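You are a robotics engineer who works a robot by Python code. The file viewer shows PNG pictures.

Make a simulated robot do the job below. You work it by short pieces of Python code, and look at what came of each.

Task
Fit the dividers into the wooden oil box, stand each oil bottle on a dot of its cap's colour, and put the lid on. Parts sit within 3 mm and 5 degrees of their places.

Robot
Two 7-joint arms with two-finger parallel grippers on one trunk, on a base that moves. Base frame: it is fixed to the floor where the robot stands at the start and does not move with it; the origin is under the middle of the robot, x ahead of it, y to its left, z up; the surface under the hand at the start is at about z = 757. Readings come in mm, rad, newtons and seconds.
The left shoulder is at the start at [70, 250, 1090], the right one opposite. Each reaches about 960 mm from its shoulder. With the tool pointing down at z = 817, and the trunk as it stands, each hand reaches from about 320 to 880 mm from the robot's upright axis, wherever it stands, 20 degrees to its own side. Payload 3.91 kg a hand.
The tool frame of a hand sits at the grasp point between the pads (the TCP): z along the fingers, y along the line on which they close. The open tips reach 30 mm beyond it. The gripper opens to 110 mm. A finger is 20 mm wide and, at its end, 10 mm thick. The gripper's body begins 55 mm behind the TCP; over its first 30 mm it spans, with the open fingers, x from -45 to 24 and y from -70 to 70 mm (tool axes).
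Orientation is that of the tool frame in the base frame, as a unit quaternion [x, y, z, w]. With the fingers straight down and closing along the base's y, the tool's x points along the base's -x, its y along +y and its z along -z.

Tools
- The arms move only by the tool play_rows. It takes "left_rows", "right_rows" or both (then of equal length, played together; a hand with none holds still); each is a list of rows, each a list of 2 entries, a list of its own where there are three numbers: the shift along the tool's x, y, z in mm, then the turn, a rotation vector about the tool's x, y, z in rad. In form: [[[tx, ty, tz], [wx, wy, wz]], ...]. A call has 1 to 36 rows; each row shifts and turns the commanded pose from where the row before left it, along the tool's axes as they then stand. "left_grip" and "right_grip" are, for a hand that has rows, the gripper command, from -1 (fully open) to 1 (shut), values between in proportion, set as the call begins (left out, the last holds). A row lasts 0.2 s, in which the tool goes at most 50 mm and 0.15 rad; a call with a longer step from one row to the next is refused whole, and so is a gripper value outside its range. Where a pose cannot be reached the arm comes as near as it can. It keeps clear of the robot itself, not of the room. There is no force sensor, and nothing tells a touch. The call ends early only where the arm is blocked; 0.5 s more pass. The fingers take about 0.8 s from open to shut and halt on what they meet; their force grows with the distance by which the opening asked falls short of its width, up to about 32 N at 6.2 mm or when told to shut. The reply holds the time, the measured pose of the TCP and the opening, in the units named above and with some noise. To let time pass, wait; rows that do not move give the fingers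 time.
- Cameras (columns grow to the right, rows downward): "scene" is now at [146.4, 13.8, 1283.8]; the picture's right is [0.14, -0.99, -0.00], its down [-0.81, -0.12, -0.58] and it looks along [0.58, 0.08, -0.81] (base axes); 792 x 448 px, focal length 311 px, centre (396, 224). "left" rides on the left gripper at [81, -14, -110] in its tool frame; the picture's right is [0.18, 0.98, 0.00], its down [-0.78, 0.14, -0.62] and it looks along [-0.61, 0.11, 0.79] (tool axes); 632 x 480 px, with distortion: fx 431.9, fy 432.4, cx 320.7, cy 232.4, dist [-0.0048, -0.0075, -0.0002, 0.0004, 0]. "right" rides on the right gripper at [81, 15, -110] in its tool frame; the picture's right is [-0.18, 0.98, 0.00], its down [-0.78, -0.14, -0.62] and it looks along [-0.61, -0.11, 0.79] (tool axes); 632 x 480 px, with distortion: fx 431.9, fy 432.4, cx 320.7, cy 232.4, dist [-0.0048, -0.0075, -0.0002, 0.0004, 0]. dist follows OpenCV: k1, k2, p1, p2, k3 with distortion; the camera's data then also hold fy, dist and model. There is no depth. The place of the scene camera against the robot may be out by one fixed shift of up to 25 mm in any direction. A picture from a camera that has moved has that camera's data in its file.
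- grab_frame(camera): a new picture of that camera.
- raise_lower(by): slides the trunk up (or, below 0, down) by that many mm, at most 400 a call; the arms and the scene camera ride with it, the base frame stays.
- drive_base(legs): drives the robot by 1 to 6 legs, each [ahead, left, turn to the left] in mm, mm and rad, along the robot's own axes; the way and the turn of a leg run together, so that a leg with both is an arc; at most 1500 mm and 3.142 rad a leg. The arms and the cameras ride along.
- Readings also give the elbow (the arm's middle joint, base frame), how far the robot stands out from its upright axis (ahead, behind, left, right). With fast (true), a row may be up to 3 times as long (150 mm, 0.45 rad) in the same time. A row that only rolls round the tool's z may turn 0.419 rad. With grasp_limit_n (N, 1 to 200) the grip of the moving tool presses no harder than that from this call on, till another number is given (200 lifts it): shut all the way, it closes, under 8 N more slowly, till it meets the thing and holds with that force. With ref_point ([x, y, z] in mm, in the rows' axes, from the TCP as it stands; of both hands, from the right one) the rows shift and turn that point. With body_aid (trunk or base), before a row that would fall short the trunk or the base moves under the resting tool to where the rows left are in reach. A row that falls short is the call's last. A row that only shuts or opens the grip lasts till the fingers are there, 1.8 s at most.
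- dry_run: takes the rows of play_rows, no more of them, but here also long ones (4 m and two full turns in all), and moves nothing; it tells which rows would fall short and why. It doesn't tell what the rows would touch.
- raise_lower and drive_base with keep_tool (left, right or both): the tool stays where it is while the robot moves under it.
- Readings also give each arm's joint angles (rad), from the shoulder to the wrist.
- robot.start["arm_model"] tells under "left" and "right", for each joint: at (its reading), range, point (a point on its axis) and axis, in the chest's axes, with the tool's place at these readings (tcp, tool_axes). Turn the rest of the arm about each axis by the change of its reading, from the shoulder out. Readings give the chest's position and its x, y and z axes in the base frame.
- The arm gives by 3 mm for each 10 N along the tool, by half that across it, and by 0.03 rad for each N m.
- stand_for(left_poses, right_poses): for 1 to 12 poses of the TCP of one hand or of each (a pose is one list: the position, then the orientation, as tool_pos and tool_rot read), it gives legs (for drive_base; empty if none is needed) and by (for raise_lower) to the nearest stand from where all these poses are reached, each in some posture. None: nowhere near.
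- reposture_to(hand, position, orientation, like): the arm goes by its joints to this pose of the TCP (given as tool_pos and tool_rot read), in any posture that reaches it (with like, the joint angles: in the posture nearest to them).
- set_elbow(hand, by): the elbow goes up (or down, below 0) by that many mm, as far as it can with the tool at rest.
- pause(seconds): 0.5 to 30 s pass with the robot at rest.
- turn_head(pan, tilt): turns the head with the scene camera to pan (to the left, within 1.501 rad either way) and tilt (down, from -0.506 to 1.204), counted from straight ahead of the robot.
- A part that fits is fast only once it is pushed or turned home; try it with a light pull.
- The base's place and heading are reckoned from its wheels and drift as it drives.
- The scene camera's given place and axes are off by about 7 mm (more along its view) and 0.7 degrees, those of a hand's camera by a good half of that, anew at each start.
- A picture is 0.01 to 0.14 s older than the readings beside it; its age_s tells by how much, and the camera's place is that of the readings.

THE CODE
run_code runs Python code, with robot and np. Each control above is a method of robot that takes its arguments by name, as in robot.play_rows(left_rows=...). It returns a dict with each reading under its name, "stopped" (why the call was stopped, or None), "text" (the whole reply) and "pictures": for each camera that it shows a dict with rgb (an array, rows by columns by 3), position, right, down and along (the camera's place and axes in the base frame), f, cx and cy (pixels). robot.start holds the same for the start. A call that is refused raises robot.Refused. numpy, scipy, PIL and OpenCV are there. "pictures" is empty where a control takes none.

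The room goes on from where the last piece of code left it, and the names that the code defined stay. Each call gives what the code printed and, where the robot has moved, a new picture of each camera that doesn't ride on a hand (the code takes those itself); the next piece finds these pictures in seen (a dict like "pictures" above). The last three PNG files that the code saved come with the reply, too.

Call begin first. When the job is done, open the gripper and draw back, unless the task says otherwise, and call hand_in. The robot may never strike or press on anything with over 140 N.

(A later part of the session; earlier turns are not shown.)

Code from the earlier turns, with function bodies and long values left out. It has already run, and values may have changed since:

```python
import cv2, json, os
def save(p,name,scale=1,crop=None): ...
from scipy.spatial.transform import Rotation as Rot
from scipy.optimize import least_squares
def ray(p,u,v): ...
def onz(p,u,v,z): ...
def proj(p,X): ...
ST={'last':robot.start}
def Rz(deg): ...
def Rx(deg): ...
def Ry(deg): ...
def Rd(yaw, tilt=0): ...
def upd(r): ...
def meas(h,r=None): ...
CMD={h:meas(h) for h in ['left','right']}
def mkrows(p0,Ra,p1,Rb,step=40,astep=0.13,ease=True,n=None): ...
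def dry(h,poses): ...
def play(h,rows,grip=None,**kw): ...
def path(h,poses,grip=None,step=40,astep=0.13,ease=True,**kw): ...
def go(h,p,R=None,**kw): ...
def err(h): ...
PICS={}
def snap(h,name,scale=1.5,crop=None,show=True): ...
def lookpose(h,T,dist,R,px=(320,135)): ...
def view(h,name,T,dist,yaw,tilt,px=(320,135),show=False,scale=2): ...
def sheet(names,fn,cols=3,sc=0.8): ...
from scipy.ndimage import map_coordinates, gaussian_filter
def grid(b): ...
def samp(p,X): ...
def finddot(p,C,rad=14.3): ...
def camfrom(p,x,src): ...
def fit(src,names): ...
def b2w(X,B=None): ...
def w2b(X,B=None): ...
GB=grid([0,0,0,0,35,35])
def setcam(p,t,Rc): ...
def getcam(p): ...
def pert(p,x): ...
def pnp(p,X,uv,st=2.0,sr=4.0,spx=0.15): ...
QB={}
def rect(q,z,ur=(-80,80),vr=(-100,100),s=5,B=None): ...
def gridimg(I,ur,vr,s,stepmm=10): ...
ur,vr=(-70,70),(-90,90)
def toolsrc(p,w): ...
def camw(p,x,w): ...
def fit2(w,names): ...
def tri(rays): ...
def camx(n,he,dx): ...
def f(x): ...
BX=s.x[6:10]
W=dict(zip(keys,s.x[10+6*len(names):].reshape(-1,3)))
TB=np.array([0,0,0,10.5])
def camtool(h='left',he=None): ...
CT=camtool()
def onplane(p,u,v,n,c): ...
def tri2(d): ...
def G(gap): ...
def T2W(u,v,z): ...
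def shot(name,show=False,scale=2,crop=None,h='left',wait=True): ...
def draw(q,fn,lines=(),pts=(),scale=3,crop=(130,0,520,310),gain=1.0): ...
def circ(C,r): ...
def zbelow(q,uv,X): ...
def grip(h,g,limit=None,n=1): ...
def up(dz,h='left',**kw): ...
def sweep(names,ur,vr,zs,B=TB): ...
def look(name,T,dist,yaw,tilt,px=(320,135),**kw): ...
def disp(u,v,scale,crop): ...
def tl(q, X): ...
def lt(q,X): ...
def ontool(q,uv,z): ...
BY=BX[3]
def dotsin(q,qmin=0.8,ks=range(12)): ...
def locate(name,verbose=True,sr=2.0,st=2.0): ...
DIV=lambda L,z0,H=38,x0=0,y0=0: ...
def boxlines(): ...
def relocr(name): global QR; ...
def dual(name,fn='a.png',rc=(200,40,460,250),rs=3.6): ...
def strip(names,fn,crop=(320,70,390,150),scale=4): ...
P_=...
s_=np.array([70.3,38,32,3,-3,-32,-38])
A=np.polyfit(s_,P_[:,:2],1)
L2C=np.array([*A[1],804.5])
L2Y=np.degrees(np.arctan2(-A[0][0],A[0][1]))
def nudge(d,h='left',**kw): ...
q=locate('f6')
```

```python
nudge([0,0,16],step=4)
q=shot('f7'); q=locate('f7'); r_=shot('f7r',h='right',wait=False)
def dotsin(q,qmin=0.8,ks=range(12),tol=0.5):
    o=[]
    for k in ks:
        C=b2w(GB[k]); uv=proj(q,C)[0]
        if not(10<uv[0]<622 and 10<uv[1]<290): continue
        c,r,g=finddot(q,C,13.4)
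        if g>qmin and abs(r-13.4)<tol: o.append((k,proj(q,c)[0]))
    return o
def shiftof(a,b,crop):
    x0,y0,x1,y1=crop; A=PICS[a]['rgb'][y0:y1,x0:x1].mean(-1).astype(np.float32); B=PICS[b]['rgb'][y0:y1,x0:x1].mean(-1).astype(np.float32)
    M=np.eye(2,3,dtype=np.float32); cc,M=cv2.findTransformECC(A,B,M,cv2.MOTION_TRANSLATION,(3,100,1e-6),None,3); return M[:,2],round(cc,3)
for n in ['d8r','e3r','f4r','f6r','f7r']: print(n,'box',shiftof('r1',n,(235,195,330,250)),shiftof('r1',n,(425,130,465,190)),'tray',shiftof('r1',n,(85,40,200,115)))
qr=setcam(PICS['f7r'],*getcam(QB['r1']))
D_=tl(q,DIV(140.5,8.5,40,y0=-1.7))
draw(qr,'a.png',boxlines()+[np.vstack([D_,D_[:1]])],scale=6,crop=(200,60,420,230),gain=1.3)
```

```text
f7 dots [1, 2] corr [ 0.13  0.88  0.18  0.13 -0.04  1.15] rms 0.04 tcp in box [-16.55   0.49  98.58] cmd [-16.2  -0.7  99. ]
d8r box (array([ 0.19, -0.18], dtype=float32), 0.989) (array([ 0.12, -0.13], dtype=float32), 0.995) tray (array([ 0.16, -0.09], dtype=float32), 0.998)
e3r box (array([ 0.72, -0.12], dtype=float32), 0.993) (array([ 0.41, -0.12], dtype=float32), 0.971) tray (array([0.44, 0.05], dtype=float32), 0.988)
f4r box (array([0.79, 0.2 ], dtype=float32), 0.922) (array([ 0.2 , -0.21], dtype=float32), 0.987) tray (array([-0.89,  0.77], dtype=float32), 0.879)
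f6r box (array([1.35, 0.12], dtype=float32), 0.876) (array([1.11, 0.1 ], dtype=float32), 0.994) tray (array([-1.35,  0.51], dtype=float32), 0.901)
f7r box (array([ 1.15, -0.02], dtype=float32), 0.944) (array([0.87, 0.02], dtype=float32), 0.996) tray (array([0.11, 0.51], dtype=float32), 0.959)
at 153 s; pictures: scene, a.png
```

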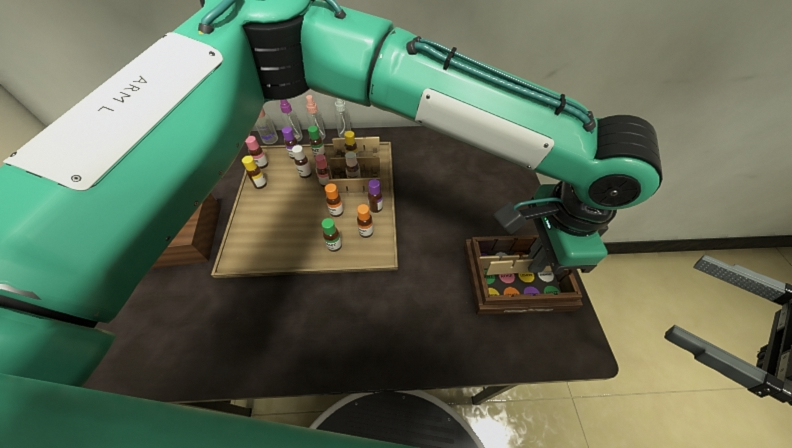

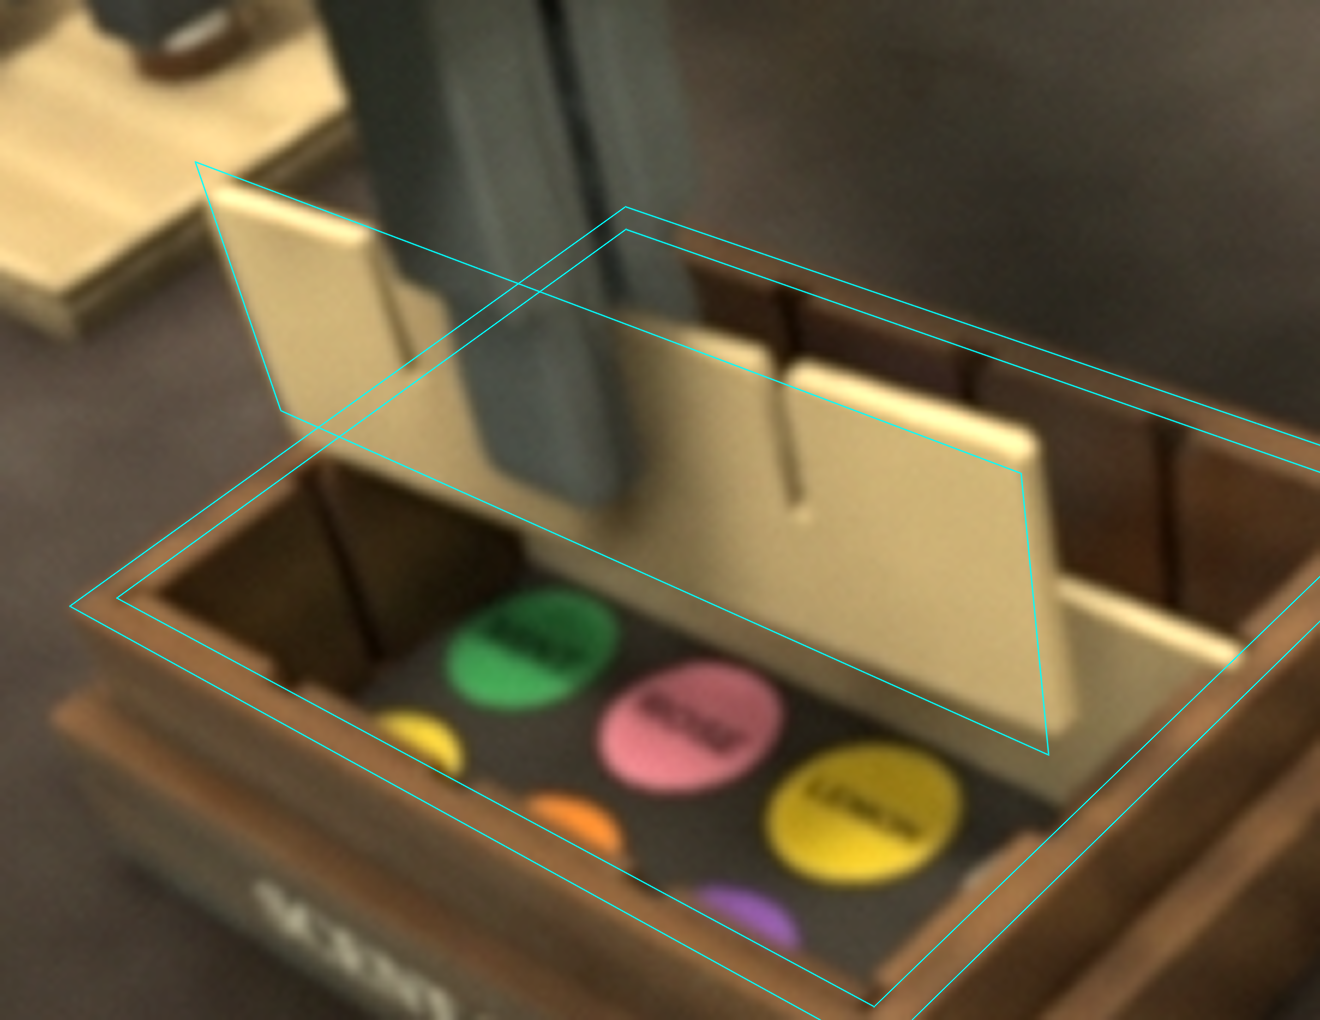

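```python
def gray(q): return gaussian_filter(q['rgb'].astype(float).mean(-1),0.5)
def edgepts(q,A,B,pol,n=12,w=3.0,I=None):
    # returns subpixel edge points near the projected segment; pol: 3D point on the bright side (or None)
    I=gray(q) if I is None else I
    s=np.linspace(0,1,n); X=np.array(A)[None]*(1-s[:,None])+np.array(B)[None]*s[:,None]
    uv=proj(q,X); t=uv[-1]-uv[0]; t/=np.linalg.norm(t); nr=np.array([-t[1],t[0]])
    if pol is not None and (proj(q,pol)[0]-uv[n//2])@nr<0: nr=-nr
    d=np.arange(-w,w+.01,0.1); out=[]
    for k in range(n):
        pr=np.mean([map_coordinates(I,[uv[k,1]+d*nr[1]+o*t[1],uv[k,0]+d*nr[0]+o*t[0]],order=1,mode='nearest') for o in (-1,0,1)],0)
        g=gaussian_filter(pr,5,order=1,mode='nearest')
        if pol is None: g=abs(g)
        i=g.argmax()
        if 1<i<len(d)-2 and g[i]>0.15: out.append((s[k],uv[k]+d[i]*nr,nr))
    return out
def edgefit(model,x0,sig,its=(4,2.5,1.5),spx=0.3):
    # model(x)-> list of (cam,A,B,pol,n)
    x=np.array(x0,float); x0=x.copy(); Is={}
    for w in its:
        M=model(x); E=[]
        for (c,A,B,pol,n) in M:
            if id(c['rgb']) not in Is: Is[id(c['rgb'])]=gray(c)
            E.append(edgepts(c,A,B,pol,n,w,Is[id(c['rgb'])]))
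        def f(x):
            r=[(x-x0)/np.array(sig)]
            for (c,A,B,pol,n),e in zip(model(x),E):
                if not e: continue
                s=np.array([a[0] for a in e]); X=np.array(A)[None]*(1-s[:,None])+np.array(B)[None]*s[:,None]
                r.append(((proj(c,X)-np.array([a[1] for a in e]))*np.array([a[2] for a in e])).sum(1)/spx)
            return np.concatenate(r)
        sol=least_squares(f,x,loss='soft_l1'); x=sol.x
    res=sol.fun[len(x):]*spx; i=0; per=[]
    for e in E: per.append(round(float(np.mean(res[i:i+len(e)])),2) if e else None); i+=len(e)
    return x,per
# right camera from box rim edges and dots
def boxedges(c):
    a,b_=58.8,76.3; L=[]
    L.append((c,b2w([-a,70,40]),b2w([-a,-70,40]),b2w([-50,0,40]),14))
    L.append((c,b2w([-52,-b_,40]),b2w([52,-b_,40]),b2w([0,-70,40]),12))
    L.append((c,b2w([-54,b_,40]),b2w([-30,b_,40]),b2w([-40,70,40]),6))
    L.append((c,b2w([a,-70,40]),b2w([a,10,40]),b2w([50,-30,40]),10))
    return L
def dotedges(c,ks,r=13.4,n=12):
    L=[]
    for k in ks:
        for th in np.linspace(0,2*np.pi,n,endpoint=False):
            e=np.array([np.cos(th),np.sin(th),0]); t=np.array([-e[1],e[0],0])
            L.append((c,b2w(GB[k]+r*e-1.0*t),b2w(GB[k]+r*e+1.0*t),b2w(GB[k]),2))
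    return L
def pertb(p,x): # perturb camera about box centre
    t,Rc=getcam(p); R=Rot.from_rotvec(x[3:6]/1000).as_matrix(); C=b2w([0,0,20])
    return setcam(p,C+R@(t-C)+x[:3],R@Rc)
for n,ks in [('r0',[5,6,7,9,10,11]),('r1',[5,6,7,9,10,11]),('f7r',[5,6,7])]:
    c0=setcam(PICS[n],*getcam(QB['r1']))
    x,per=edgefit(lambda x:(lambda c:boxedges(c)+dotedges(c,ks,13.4+x[6]))(pertb(c0,x)),np.zeros(7),[2,2,2,6,6,6,1])
    print(n,x,per[:4]); QB[n]=pertb(c0,x)
qr=QB['f7r']
for uv in [(207,192),(1025,462),(305,448),(1060,738)]:
    X=onplane(qr,*disp(*uv,6,(200,60)),Rz(BX[3])[:,0],b2w([-18.3,0,0])@Rz(BX[3])[:,0]); print(w2b(X),lt(q,X))
```

```text
r0 [ 1.79  2.07 -1.9   1.97 11.28  7.43  0.4 ] [0.1, 0.09, 0.01, 0.15]
r1 [ 1.9   2.15 -1.96  2.17 11.52  7.87  0.4 ] [0.09, 0.1, 0.01, 0.12]
f7r [-0.68  0.32 -0.   -0.68  0.58  0.97  0.36] [0.02, 0.09, -0.04, 0.03]
[-18.3   69.05  85.97] [68.56 -1.72 12.64]
[-18.3  -71.57  92.83] [-72.07  -1.82   5.72]
[-18.3   67.13  44.88] [66.62 -1.81 53.74]
[-18.3  -72.37  55.01] [-72.88  -1.9   43.53]
at 153 s; pictures: none, as the robot has not moved
```

```python
def divpts(x,L,along,c_,th=3.0,H=40):
    # x: (s0, zc, pitch_deg, grow); along 'v' or 'u'; c_: cross coordinate. returns function (s,n,z)->world
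    cs,sn=np.cos(np.radians(x[2])),np.sin(np.radians(x[2]))
    def F(s,n,z):
        S=x[0]+cs*s-sn*z; Z=x[1]+sn*s+cs*z
        return b2w([c_+n,S,Z] if along=='v' else [S,c_+n,Z])
    return F
def divmodel(c,x,L,along,c_):
    F=divpts(x,L,along,c_); g=x[3]; h=L/2+g; H=20+g; C=F(0,0,0)
    return [(c,F(h,-1.5,15),F(h,-1.5,-15),C,10),(c,F(-h,1.5,15),F(-h,1.5,-15),C,10),
            (c,F(h-4,1.5,H),F(h-27,1.5,H),C,6),(c,F(-h+4,1.5,H),F(-h+27,1.5,H),C,8),
            (c,F(h-4,-1.5,-H),F(-h+4,-1.5,-H),C,24)]
for n,x0,c_ in [('r1',[0.4,64.5,0,0],17.1),('f7r',[-1.8,69.5,-3.5,0],-16.75)]:
    x,per=edgefit(lambda x:divmodel(QB[n],x,140.5,'v',c_),x0,[3,3,3,1],its=(2.5,2,1.5)); print(n,x,per)
F=divpts(x,140.5,'v',c_)
draw(qr,'a.png',boxlines()+[[F(70.25,-1.5,20),F(70.25,-1.5,-20),F(-70.25,-1.5,-20),F(-70.25,1.5,-20),F(-70.25,1.5,20),F(70.25,1.5,20)]],scale=6,crop=(200,60,420,230),gain=1.3)
```

```text
r1 [-0.4  63.74 -0.7   0.12] [0.67, 0.27, -0.05, -0.19, -0.1]
f7r [-1.18 70.16 -3.54 -0.05] [0.46, 0.19, 0.03, -0.21, -0.14]
at 153 s; pictures: a.png
```

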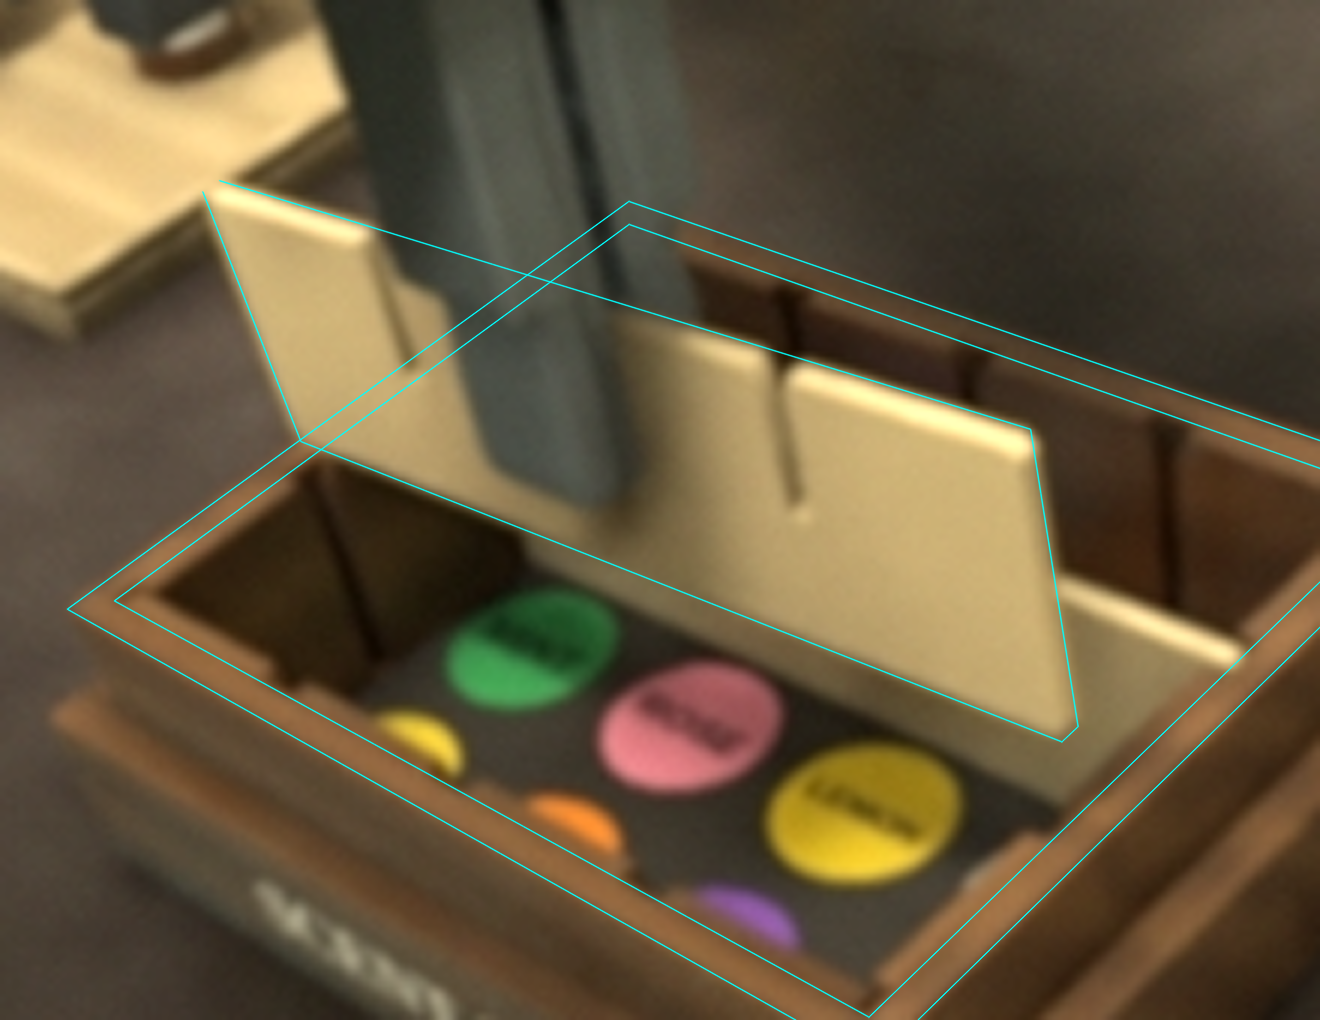

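```python
def rotabout(Cb,rvdeg,d=(0,0,0),h='left',**kw):
    p,R=CMD[h]; Q=Rot.from_rotvec(Rz(BX[3])@np.radians(rvdeg)).as_matrix(); C=b2w(Cb)
    return go(h,C+Q@(p-C)+Rz(BX[3])@np.array(d,float),Q@R,**kw)
rotabout([-17,-1.2,70],[2.0,0,0],[-0.6,1.4,-6],step=3)
q=shot('f8'); q=locate('f8'); shot('f8r',h='right',wait=False)
def rcam(n,ks,ref):
    c0=setcam(PICS[n],*getcam(QB[ref]))
    x,per=edgefit(lambda x:(lambda c:boxedges(c)+dotedges(c,ks,13.8))(pertb(c0,x)),np.zeros(6),[1,1,.5,1,1,2],its=(2,1.5)); QB[n]=pertb(c0,x); print('rcam',x,per[:4]); return QB[n]
qr=rcam('f8r',[5,6,7],'f7r')
x,per=edgefit(lambda x:divmodel(qr,x,141.2,'v',w2b(q['T'][0])[0]-0.2),[0,64,-1.5,0],[3,3,3,1],its=(2.5,2,1.5)); print(x,per)
draw(qr,'a.png',scale=6,crop=(200,60,420,230),gain=1.3)
```

```text
f8 dots [1, 2] corr [-0.1   0.16  0.01  0.02  0.02  1.9 ] rms 0.07 tcp in box [-16.65   0.74  92.13] cmd [-16.8   -0.31  93.  ]
rcam [ 0.04 -0.   -0.04  0.13  0.12 -0.14] [0.03, 0.09, -0.02, 0.07]
[ 0.43 63.07 -1.78  0.01] [0.07, -0.0, 0.02, -0.06, -0.05]
at 155 s; pictures: scene, a.png
```

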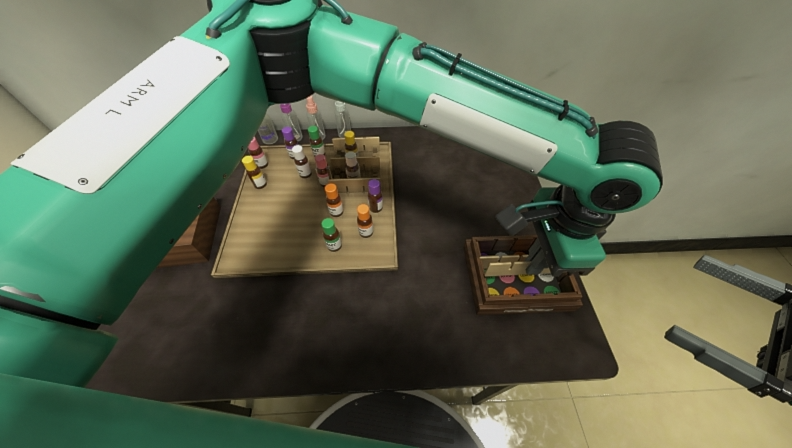

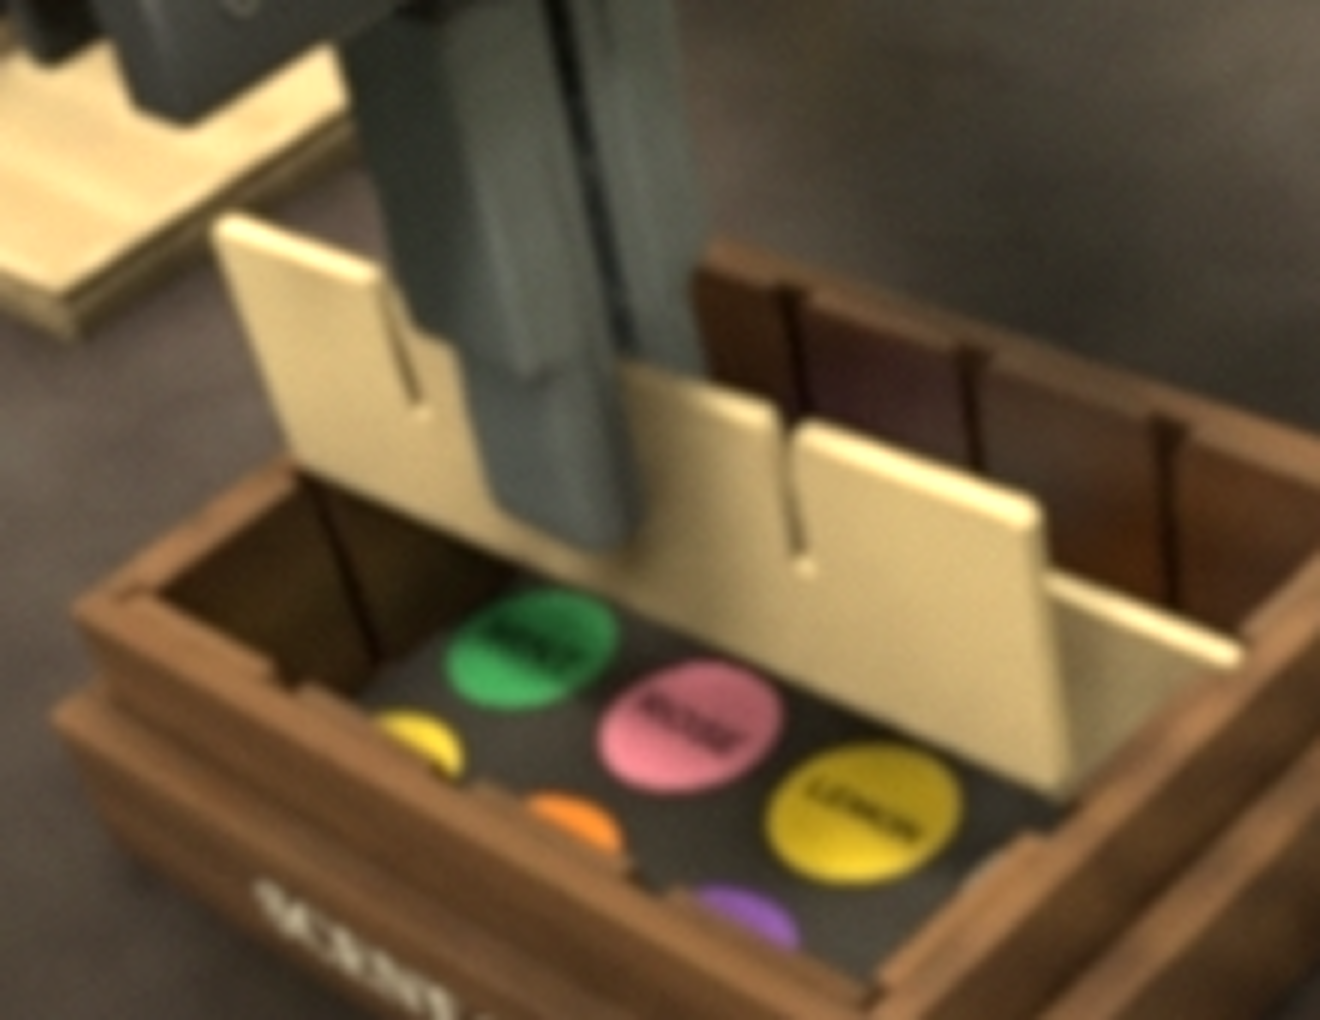

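```python
nudge([-0.6,0,-3.5],step=2)
shot('f9')
nudge([0,0.6,0],step=2)
nudge([0,0,-5],step=2)
q=shot('f10'); q=locate('f10'); shot('f10r',h='right',wait=False)
qr=rcam('f10r',[5,6],'f8r')
x,per=edgefit(lambda x:divmodel(qr,x,141.2,'v',w2b(q['T'][0])[0]-0.2),[0.8,55,-1.8,0],[3,3,3,1],its=(2.5,2,1.5)); print(x,per)
draw(qr,'a.png',scale=6,crop=(200,60,420,230),gain=1.3); strip(['f7','f8','f9','f10'],'b.png')
```

```text
f10 dots [1, 2] corr [-0.56  0.47 -0.01  0.07  0.11  0.55] rms 0.02 tcp in box [-17.91   0.66  83.96] cmd [-17.4    0.29  84.5 ]
rcam [ 0.07  0.09 -0.09 -0.06 -0.19  0.53] [0.01, 0.08, -0.05, 0.05]
[ 0.41 55.42 -1.78 -0.17] [-0.09, -0.07, 0.13, -0.03, 0.02]
at 158 s; pictures: scene, a.png, b.png
```

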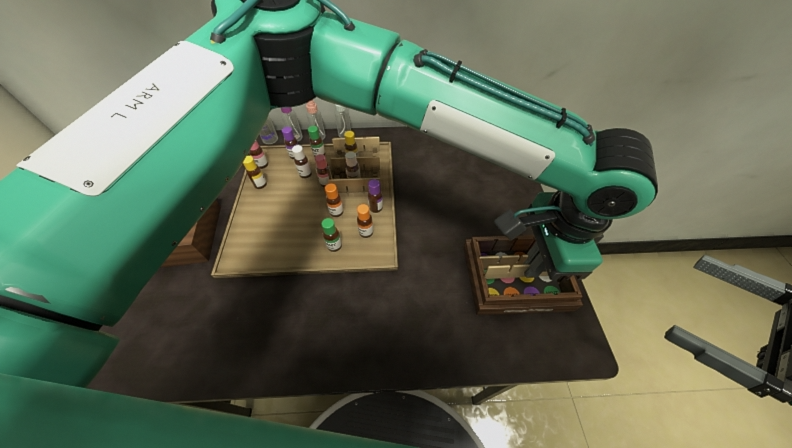

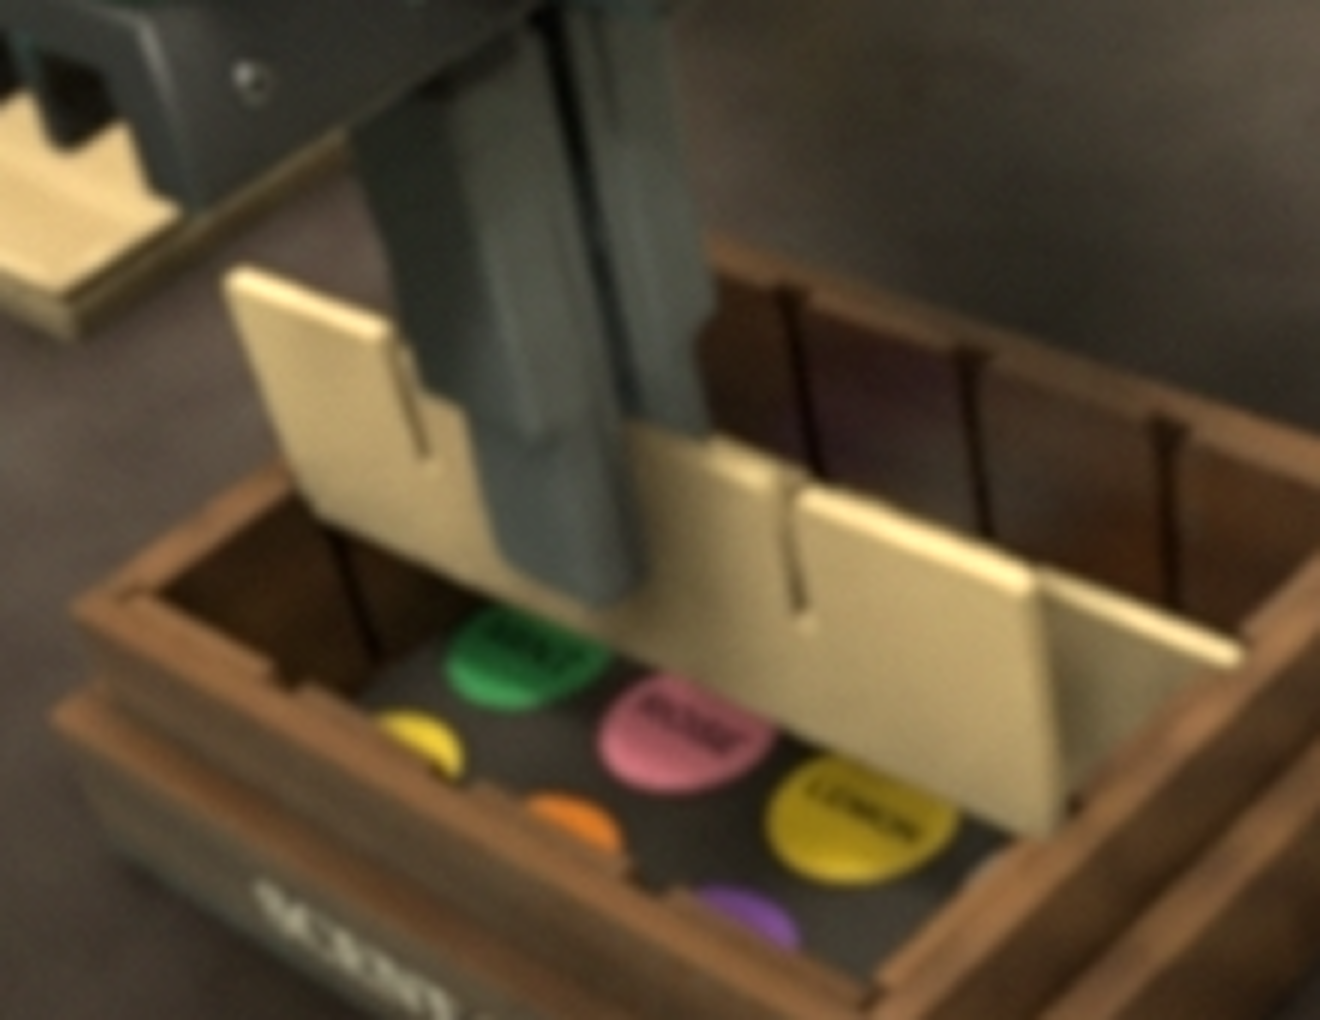

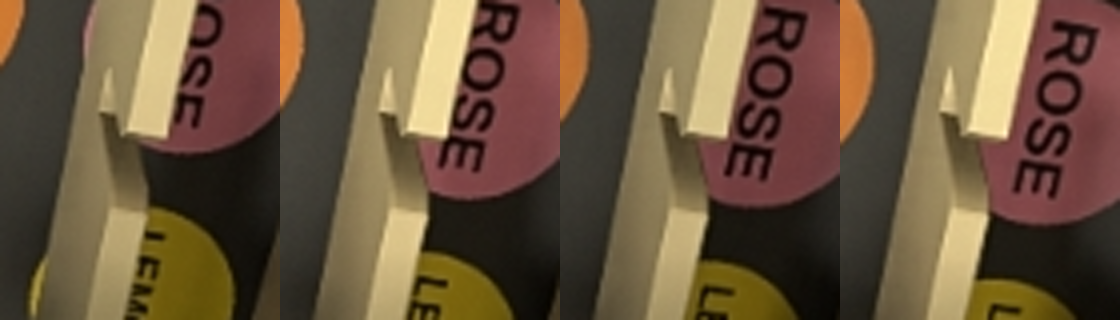

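```python
rotabout([-17.5,0,36],[1.6,0,0],[0.3,0,-2],step=2)
nudge([0,0,-15],step=3)
shot('f11'); locate('f11')
nudge([0,0,-16],step=3)
shot('f12'); locate('f12')
nudge([0,0,-3],step=2)
shot('f13'); locate('f13')
nudge([0,0,-2],step=2)
dual('f14'); locate('f14'); strip(['f10','f11','f12','f13','f14'],'b.png')
```

```text
few dots 1
few dots 1
few dots 1
err (array([-0.75, -0.22,  0.88]), array([-0.18, -0.02, -0.14])) gap 2.5
few dots 1
at 166 s; pictures: scene, a.png, b.png
```

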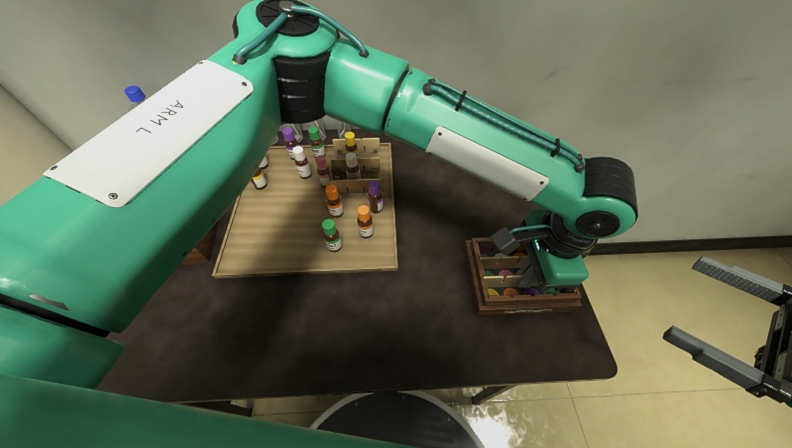

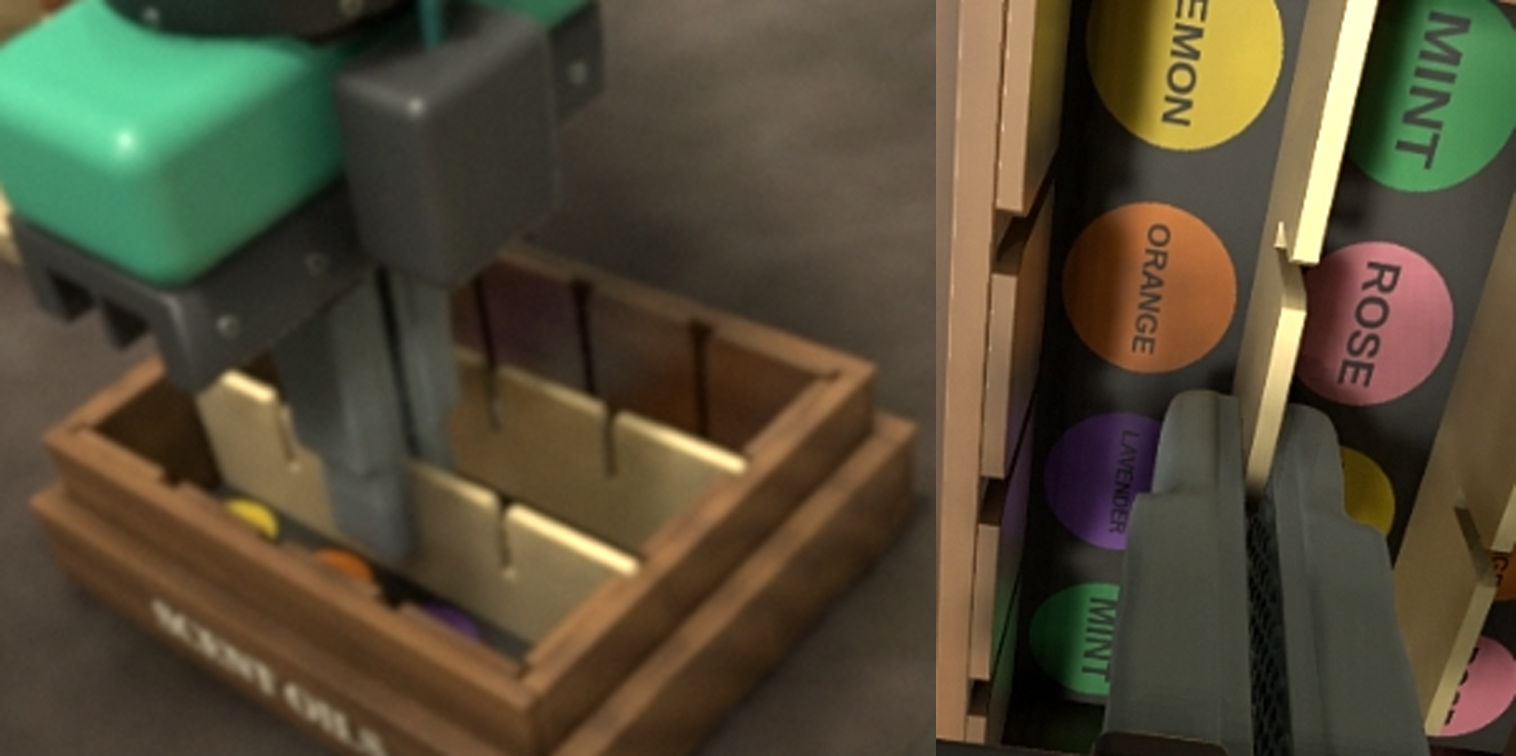

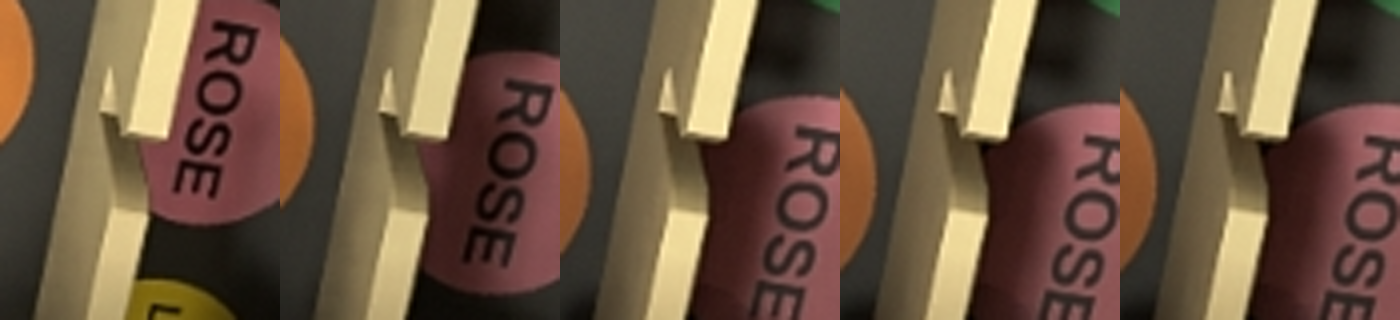

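```python
nudge([0,0,1.5],step=3)
print(grip('left',G(14)))
up(50,step=12); up(80,grip=G(14))
grip('left',G(70))
BX0=BX.copy()
q=look('g0',b2w([0,0,20]),270,-79,25,px=(320,140))
q2=locate('g0')
save(gridimg(rect(q2,40,ur,vr,7)*1.3,ur,vr,7),'a.png')
```

```text
14.6
g0 dots [0, 1, 2, 3, 4, 5, 6, 7] corr [ 0.09 -0.12 -0.72 -0.37  0.04  3.27] rms 0.05 tcp in box [ -6.84 -25.31 154.41] cmd [ -6.39 -25.   155.69]
at 172 s; pictures: scene, a.png
```

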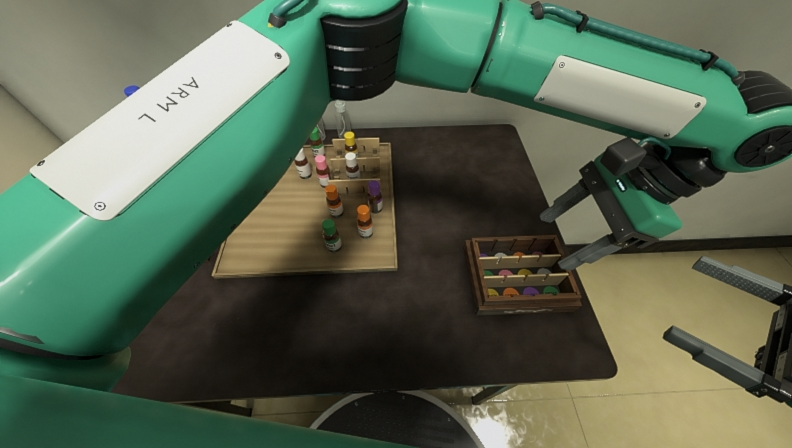

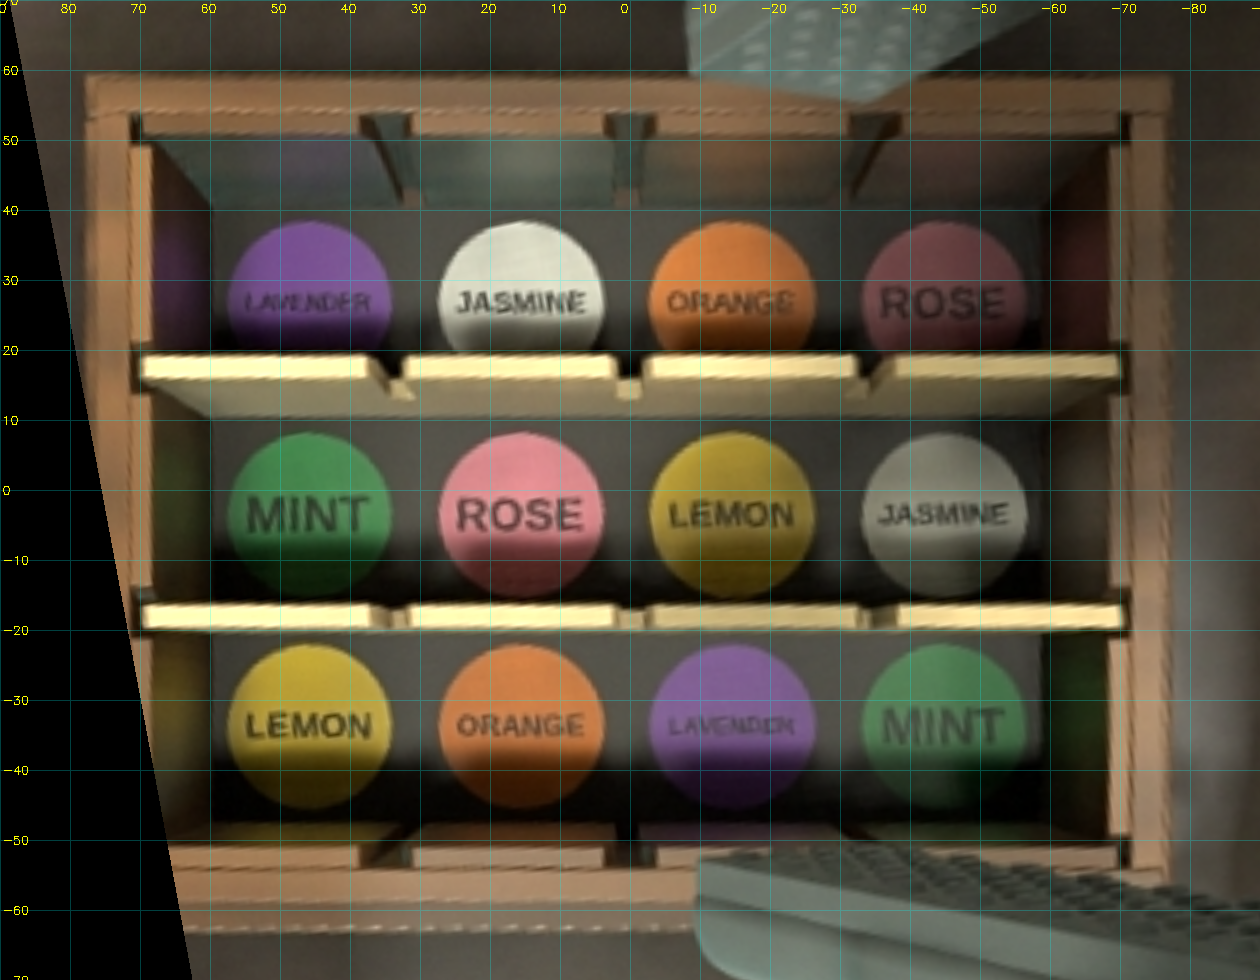

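```python
BX[3]=10.56; BY=BX[3]
up(60)
S1C=(W['S1l']+W['S1r'])/2; S1C[2]=804.5
q=look('h0',S1C,260,-79,18,px=(330,120))
draw(q,'a.png',scale=3.5,crop=(190,0,470,290))
R=Rd(BY+90-180,80); pR=lookpose('right',b2w([0,0,45]),370,R,(320,150)); print(pR,w2b(pR))
pm=lookpose('right',b2w([0,0,45]),390,Rd(78-180,80),(320,150))
print(dry('right',[(pm,Rd(78-180,80)),(pR,R)]))
path('right',[(pm,Rd(78-180,80)),(pR,R)])
r_=shot('r2',h='right',show=True)
```

```text
[ 473.76 -363.63  931.25] [  16.87 -198.22  166.92]
every row is in reach
at 180 s; pictures: scene, a.png, r2.png
```

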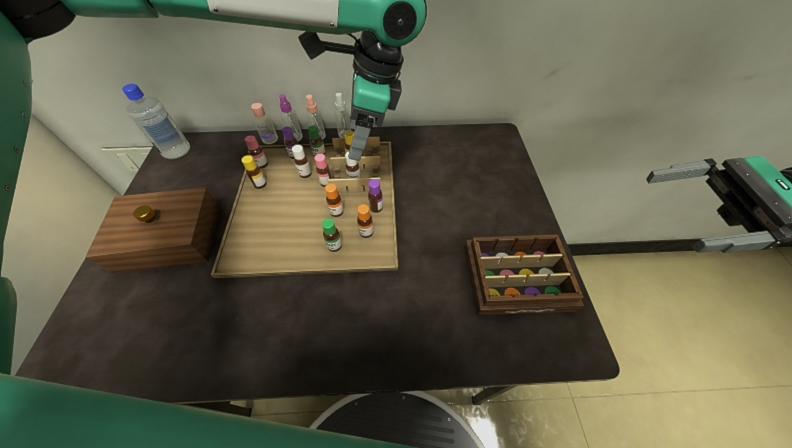

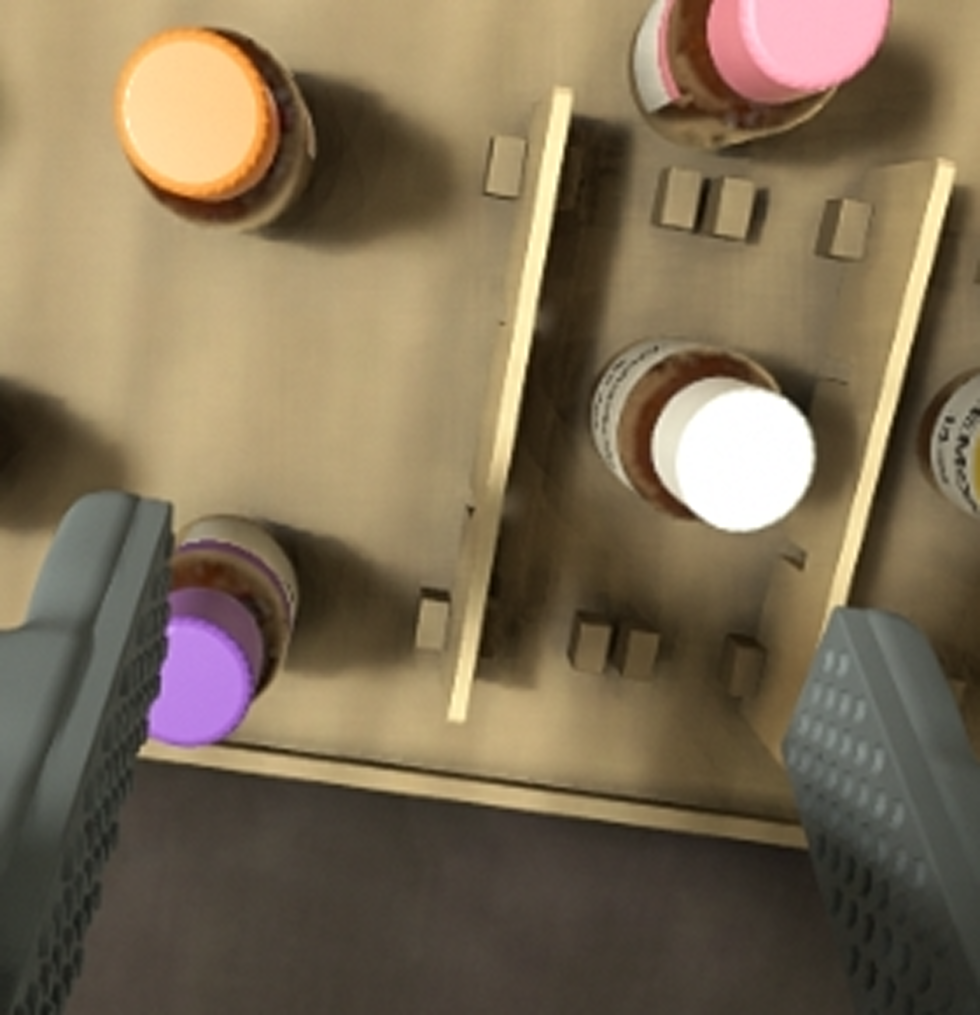

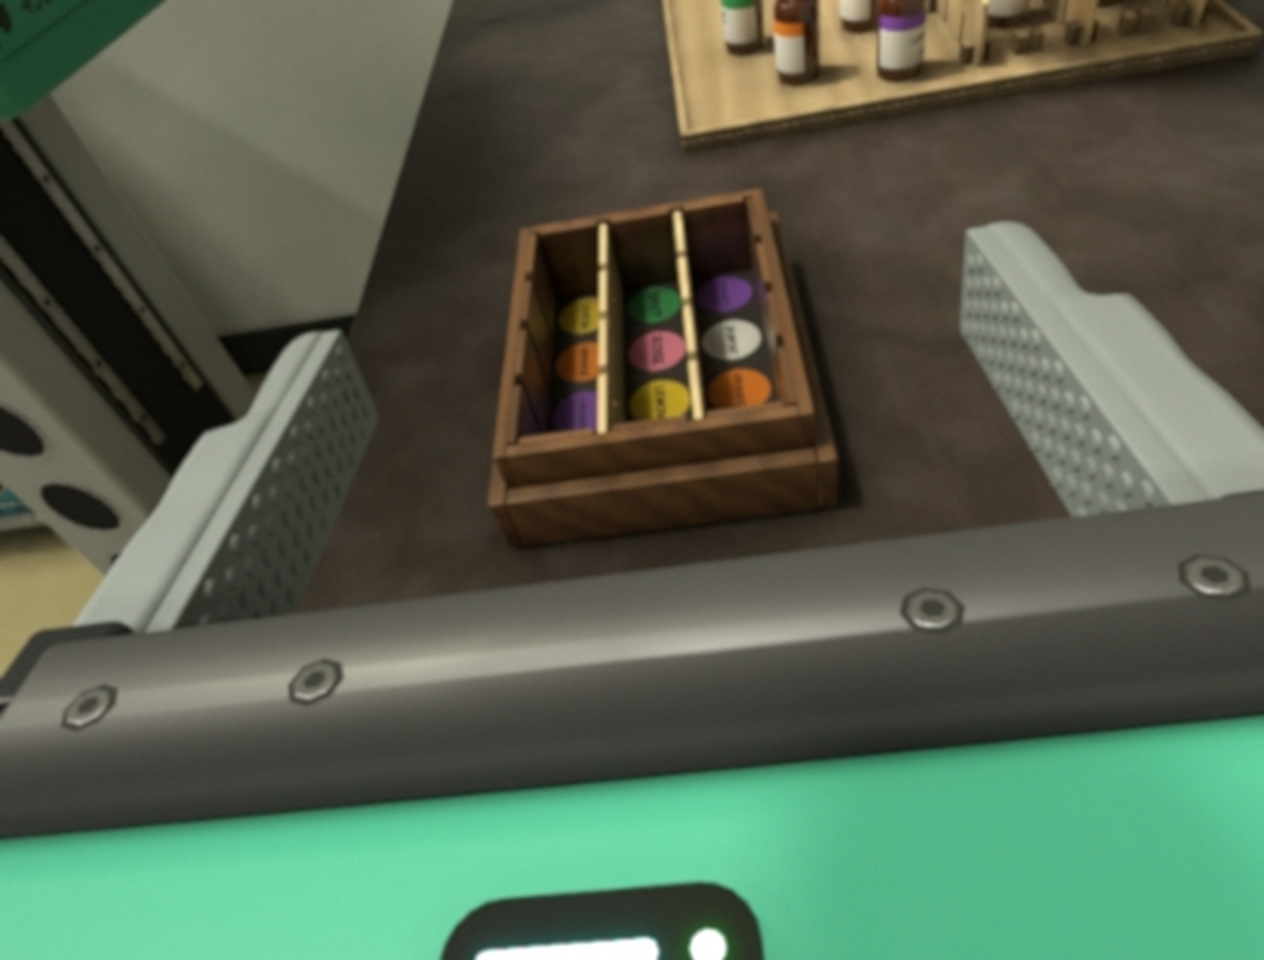

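```python
def ends2pose(q,pl,pr,scale,crop):
    a=onz(q,*disp(*pl,scale,crop),804.5); c=onz(q,*disp(*pr,scale,crop),804.5); d=a-c
    print('len',np.linalg.norm(d),'ends',w2b(a,TB),w2b(c,TB)); return (a+c)/2,np.degrees(np.arctan2(-d[0],d[1]))
SC,SY=ends2pose(q,(563,88),(456,721),3.5,(190,0)); print(SC,SY)
GP=SC-35*Rz(SY)[:,1]
path('left',[(GP+[0,0,100],Rd(SY-90))],grip=G(14))
go('left',GP+[0,0,68],step=15)
q=shot('h1'); print(err('left'),ST['last']['left_finger_gap'])
draw(q,'a.png',[tl(q,[[-17.5,0,68],[87.5,0,68]])],pts=[tl(q,[-17.5,0,68])],scale=3.3,crop=(200,0,450,300))
```

```text
len 105.33966212930937 ends [590.38  98.93 804.5 ] [591.43  -6.4  804.5 ]
[572.58 153.17 804.5 ] 11.073553683537215
(array([-0.6 , -0.92, -0.1 ]), array([ 0.18, -0.15, -0.11])) 14.3
at 184 s; pictures: scene, a.png
```

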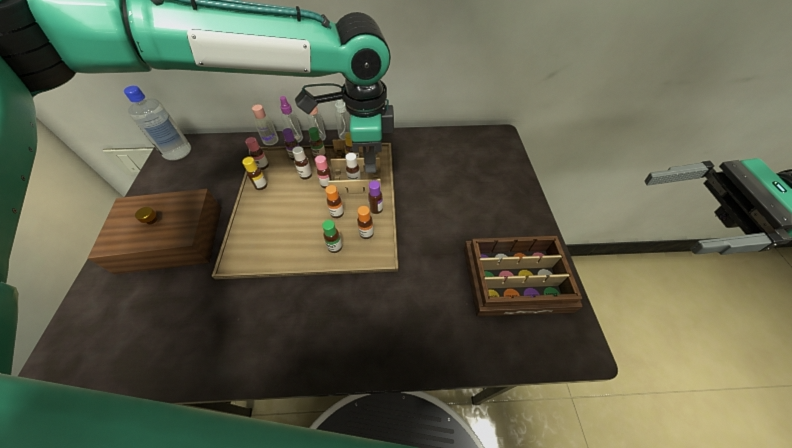

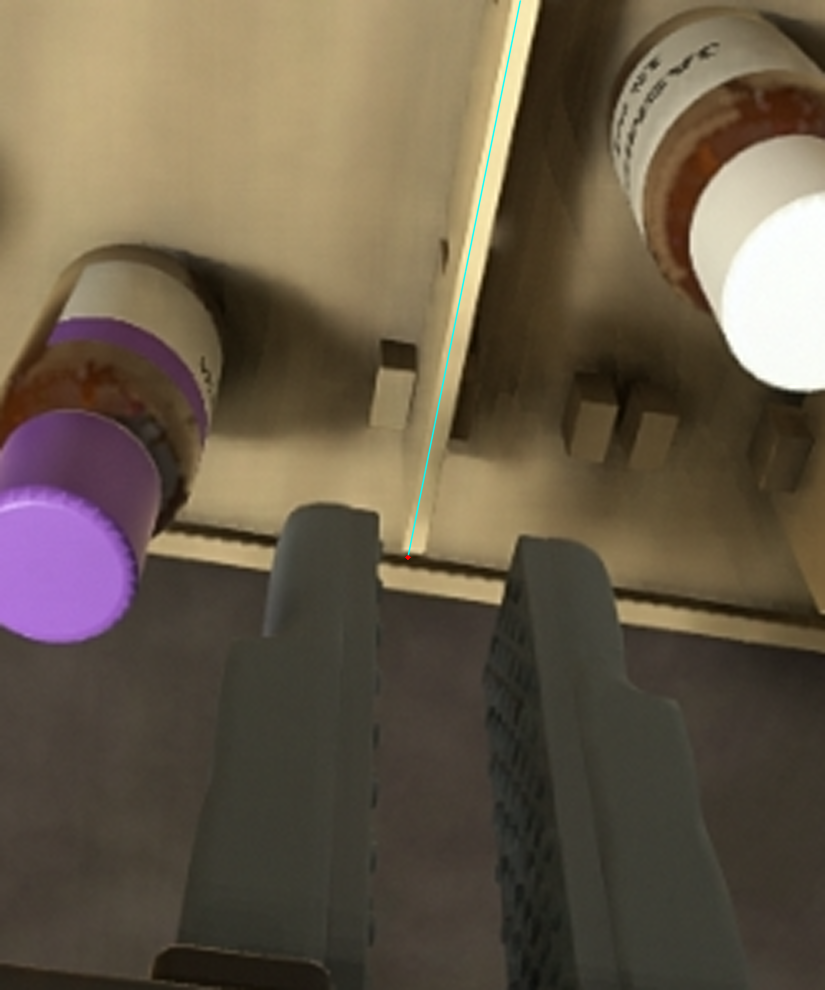

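```python
e=onplane(CT,*disp(414,553,3.3,(200,0)),(0,0,1),68); print(e)
GP=GP+CMD['left'][1]@np.array([e[0]+17.6,e[1],0])*0.8
go('left',GP+[0,0,40],step=10)
go('left',GP+[0,0,9],step=6)
q=shot('h2'); print(err('left'))
print(grip('left',1,limit=7),grip('left',1,limit=200))
q2=shot('h3')
up(20,step=4); q3=shot('h4')
save(np.hstack([draw(x,None,[tl(x,[[-17.5,0,9],[70,0,9]])],pts=[tl(x,[-17.5,0,9])],scale=3.1,crop=(270,0,420,300)) for x in (q,q2,q3)]),'a.png')
```

```text
[-16.71   0.83  68.  ]
(array([-0.51, -0.05, -0.8 ]), array([ 0.18, -0.15, -0.11]))
2.6 2.6
at 192 s; pictures: scene, a.png
```

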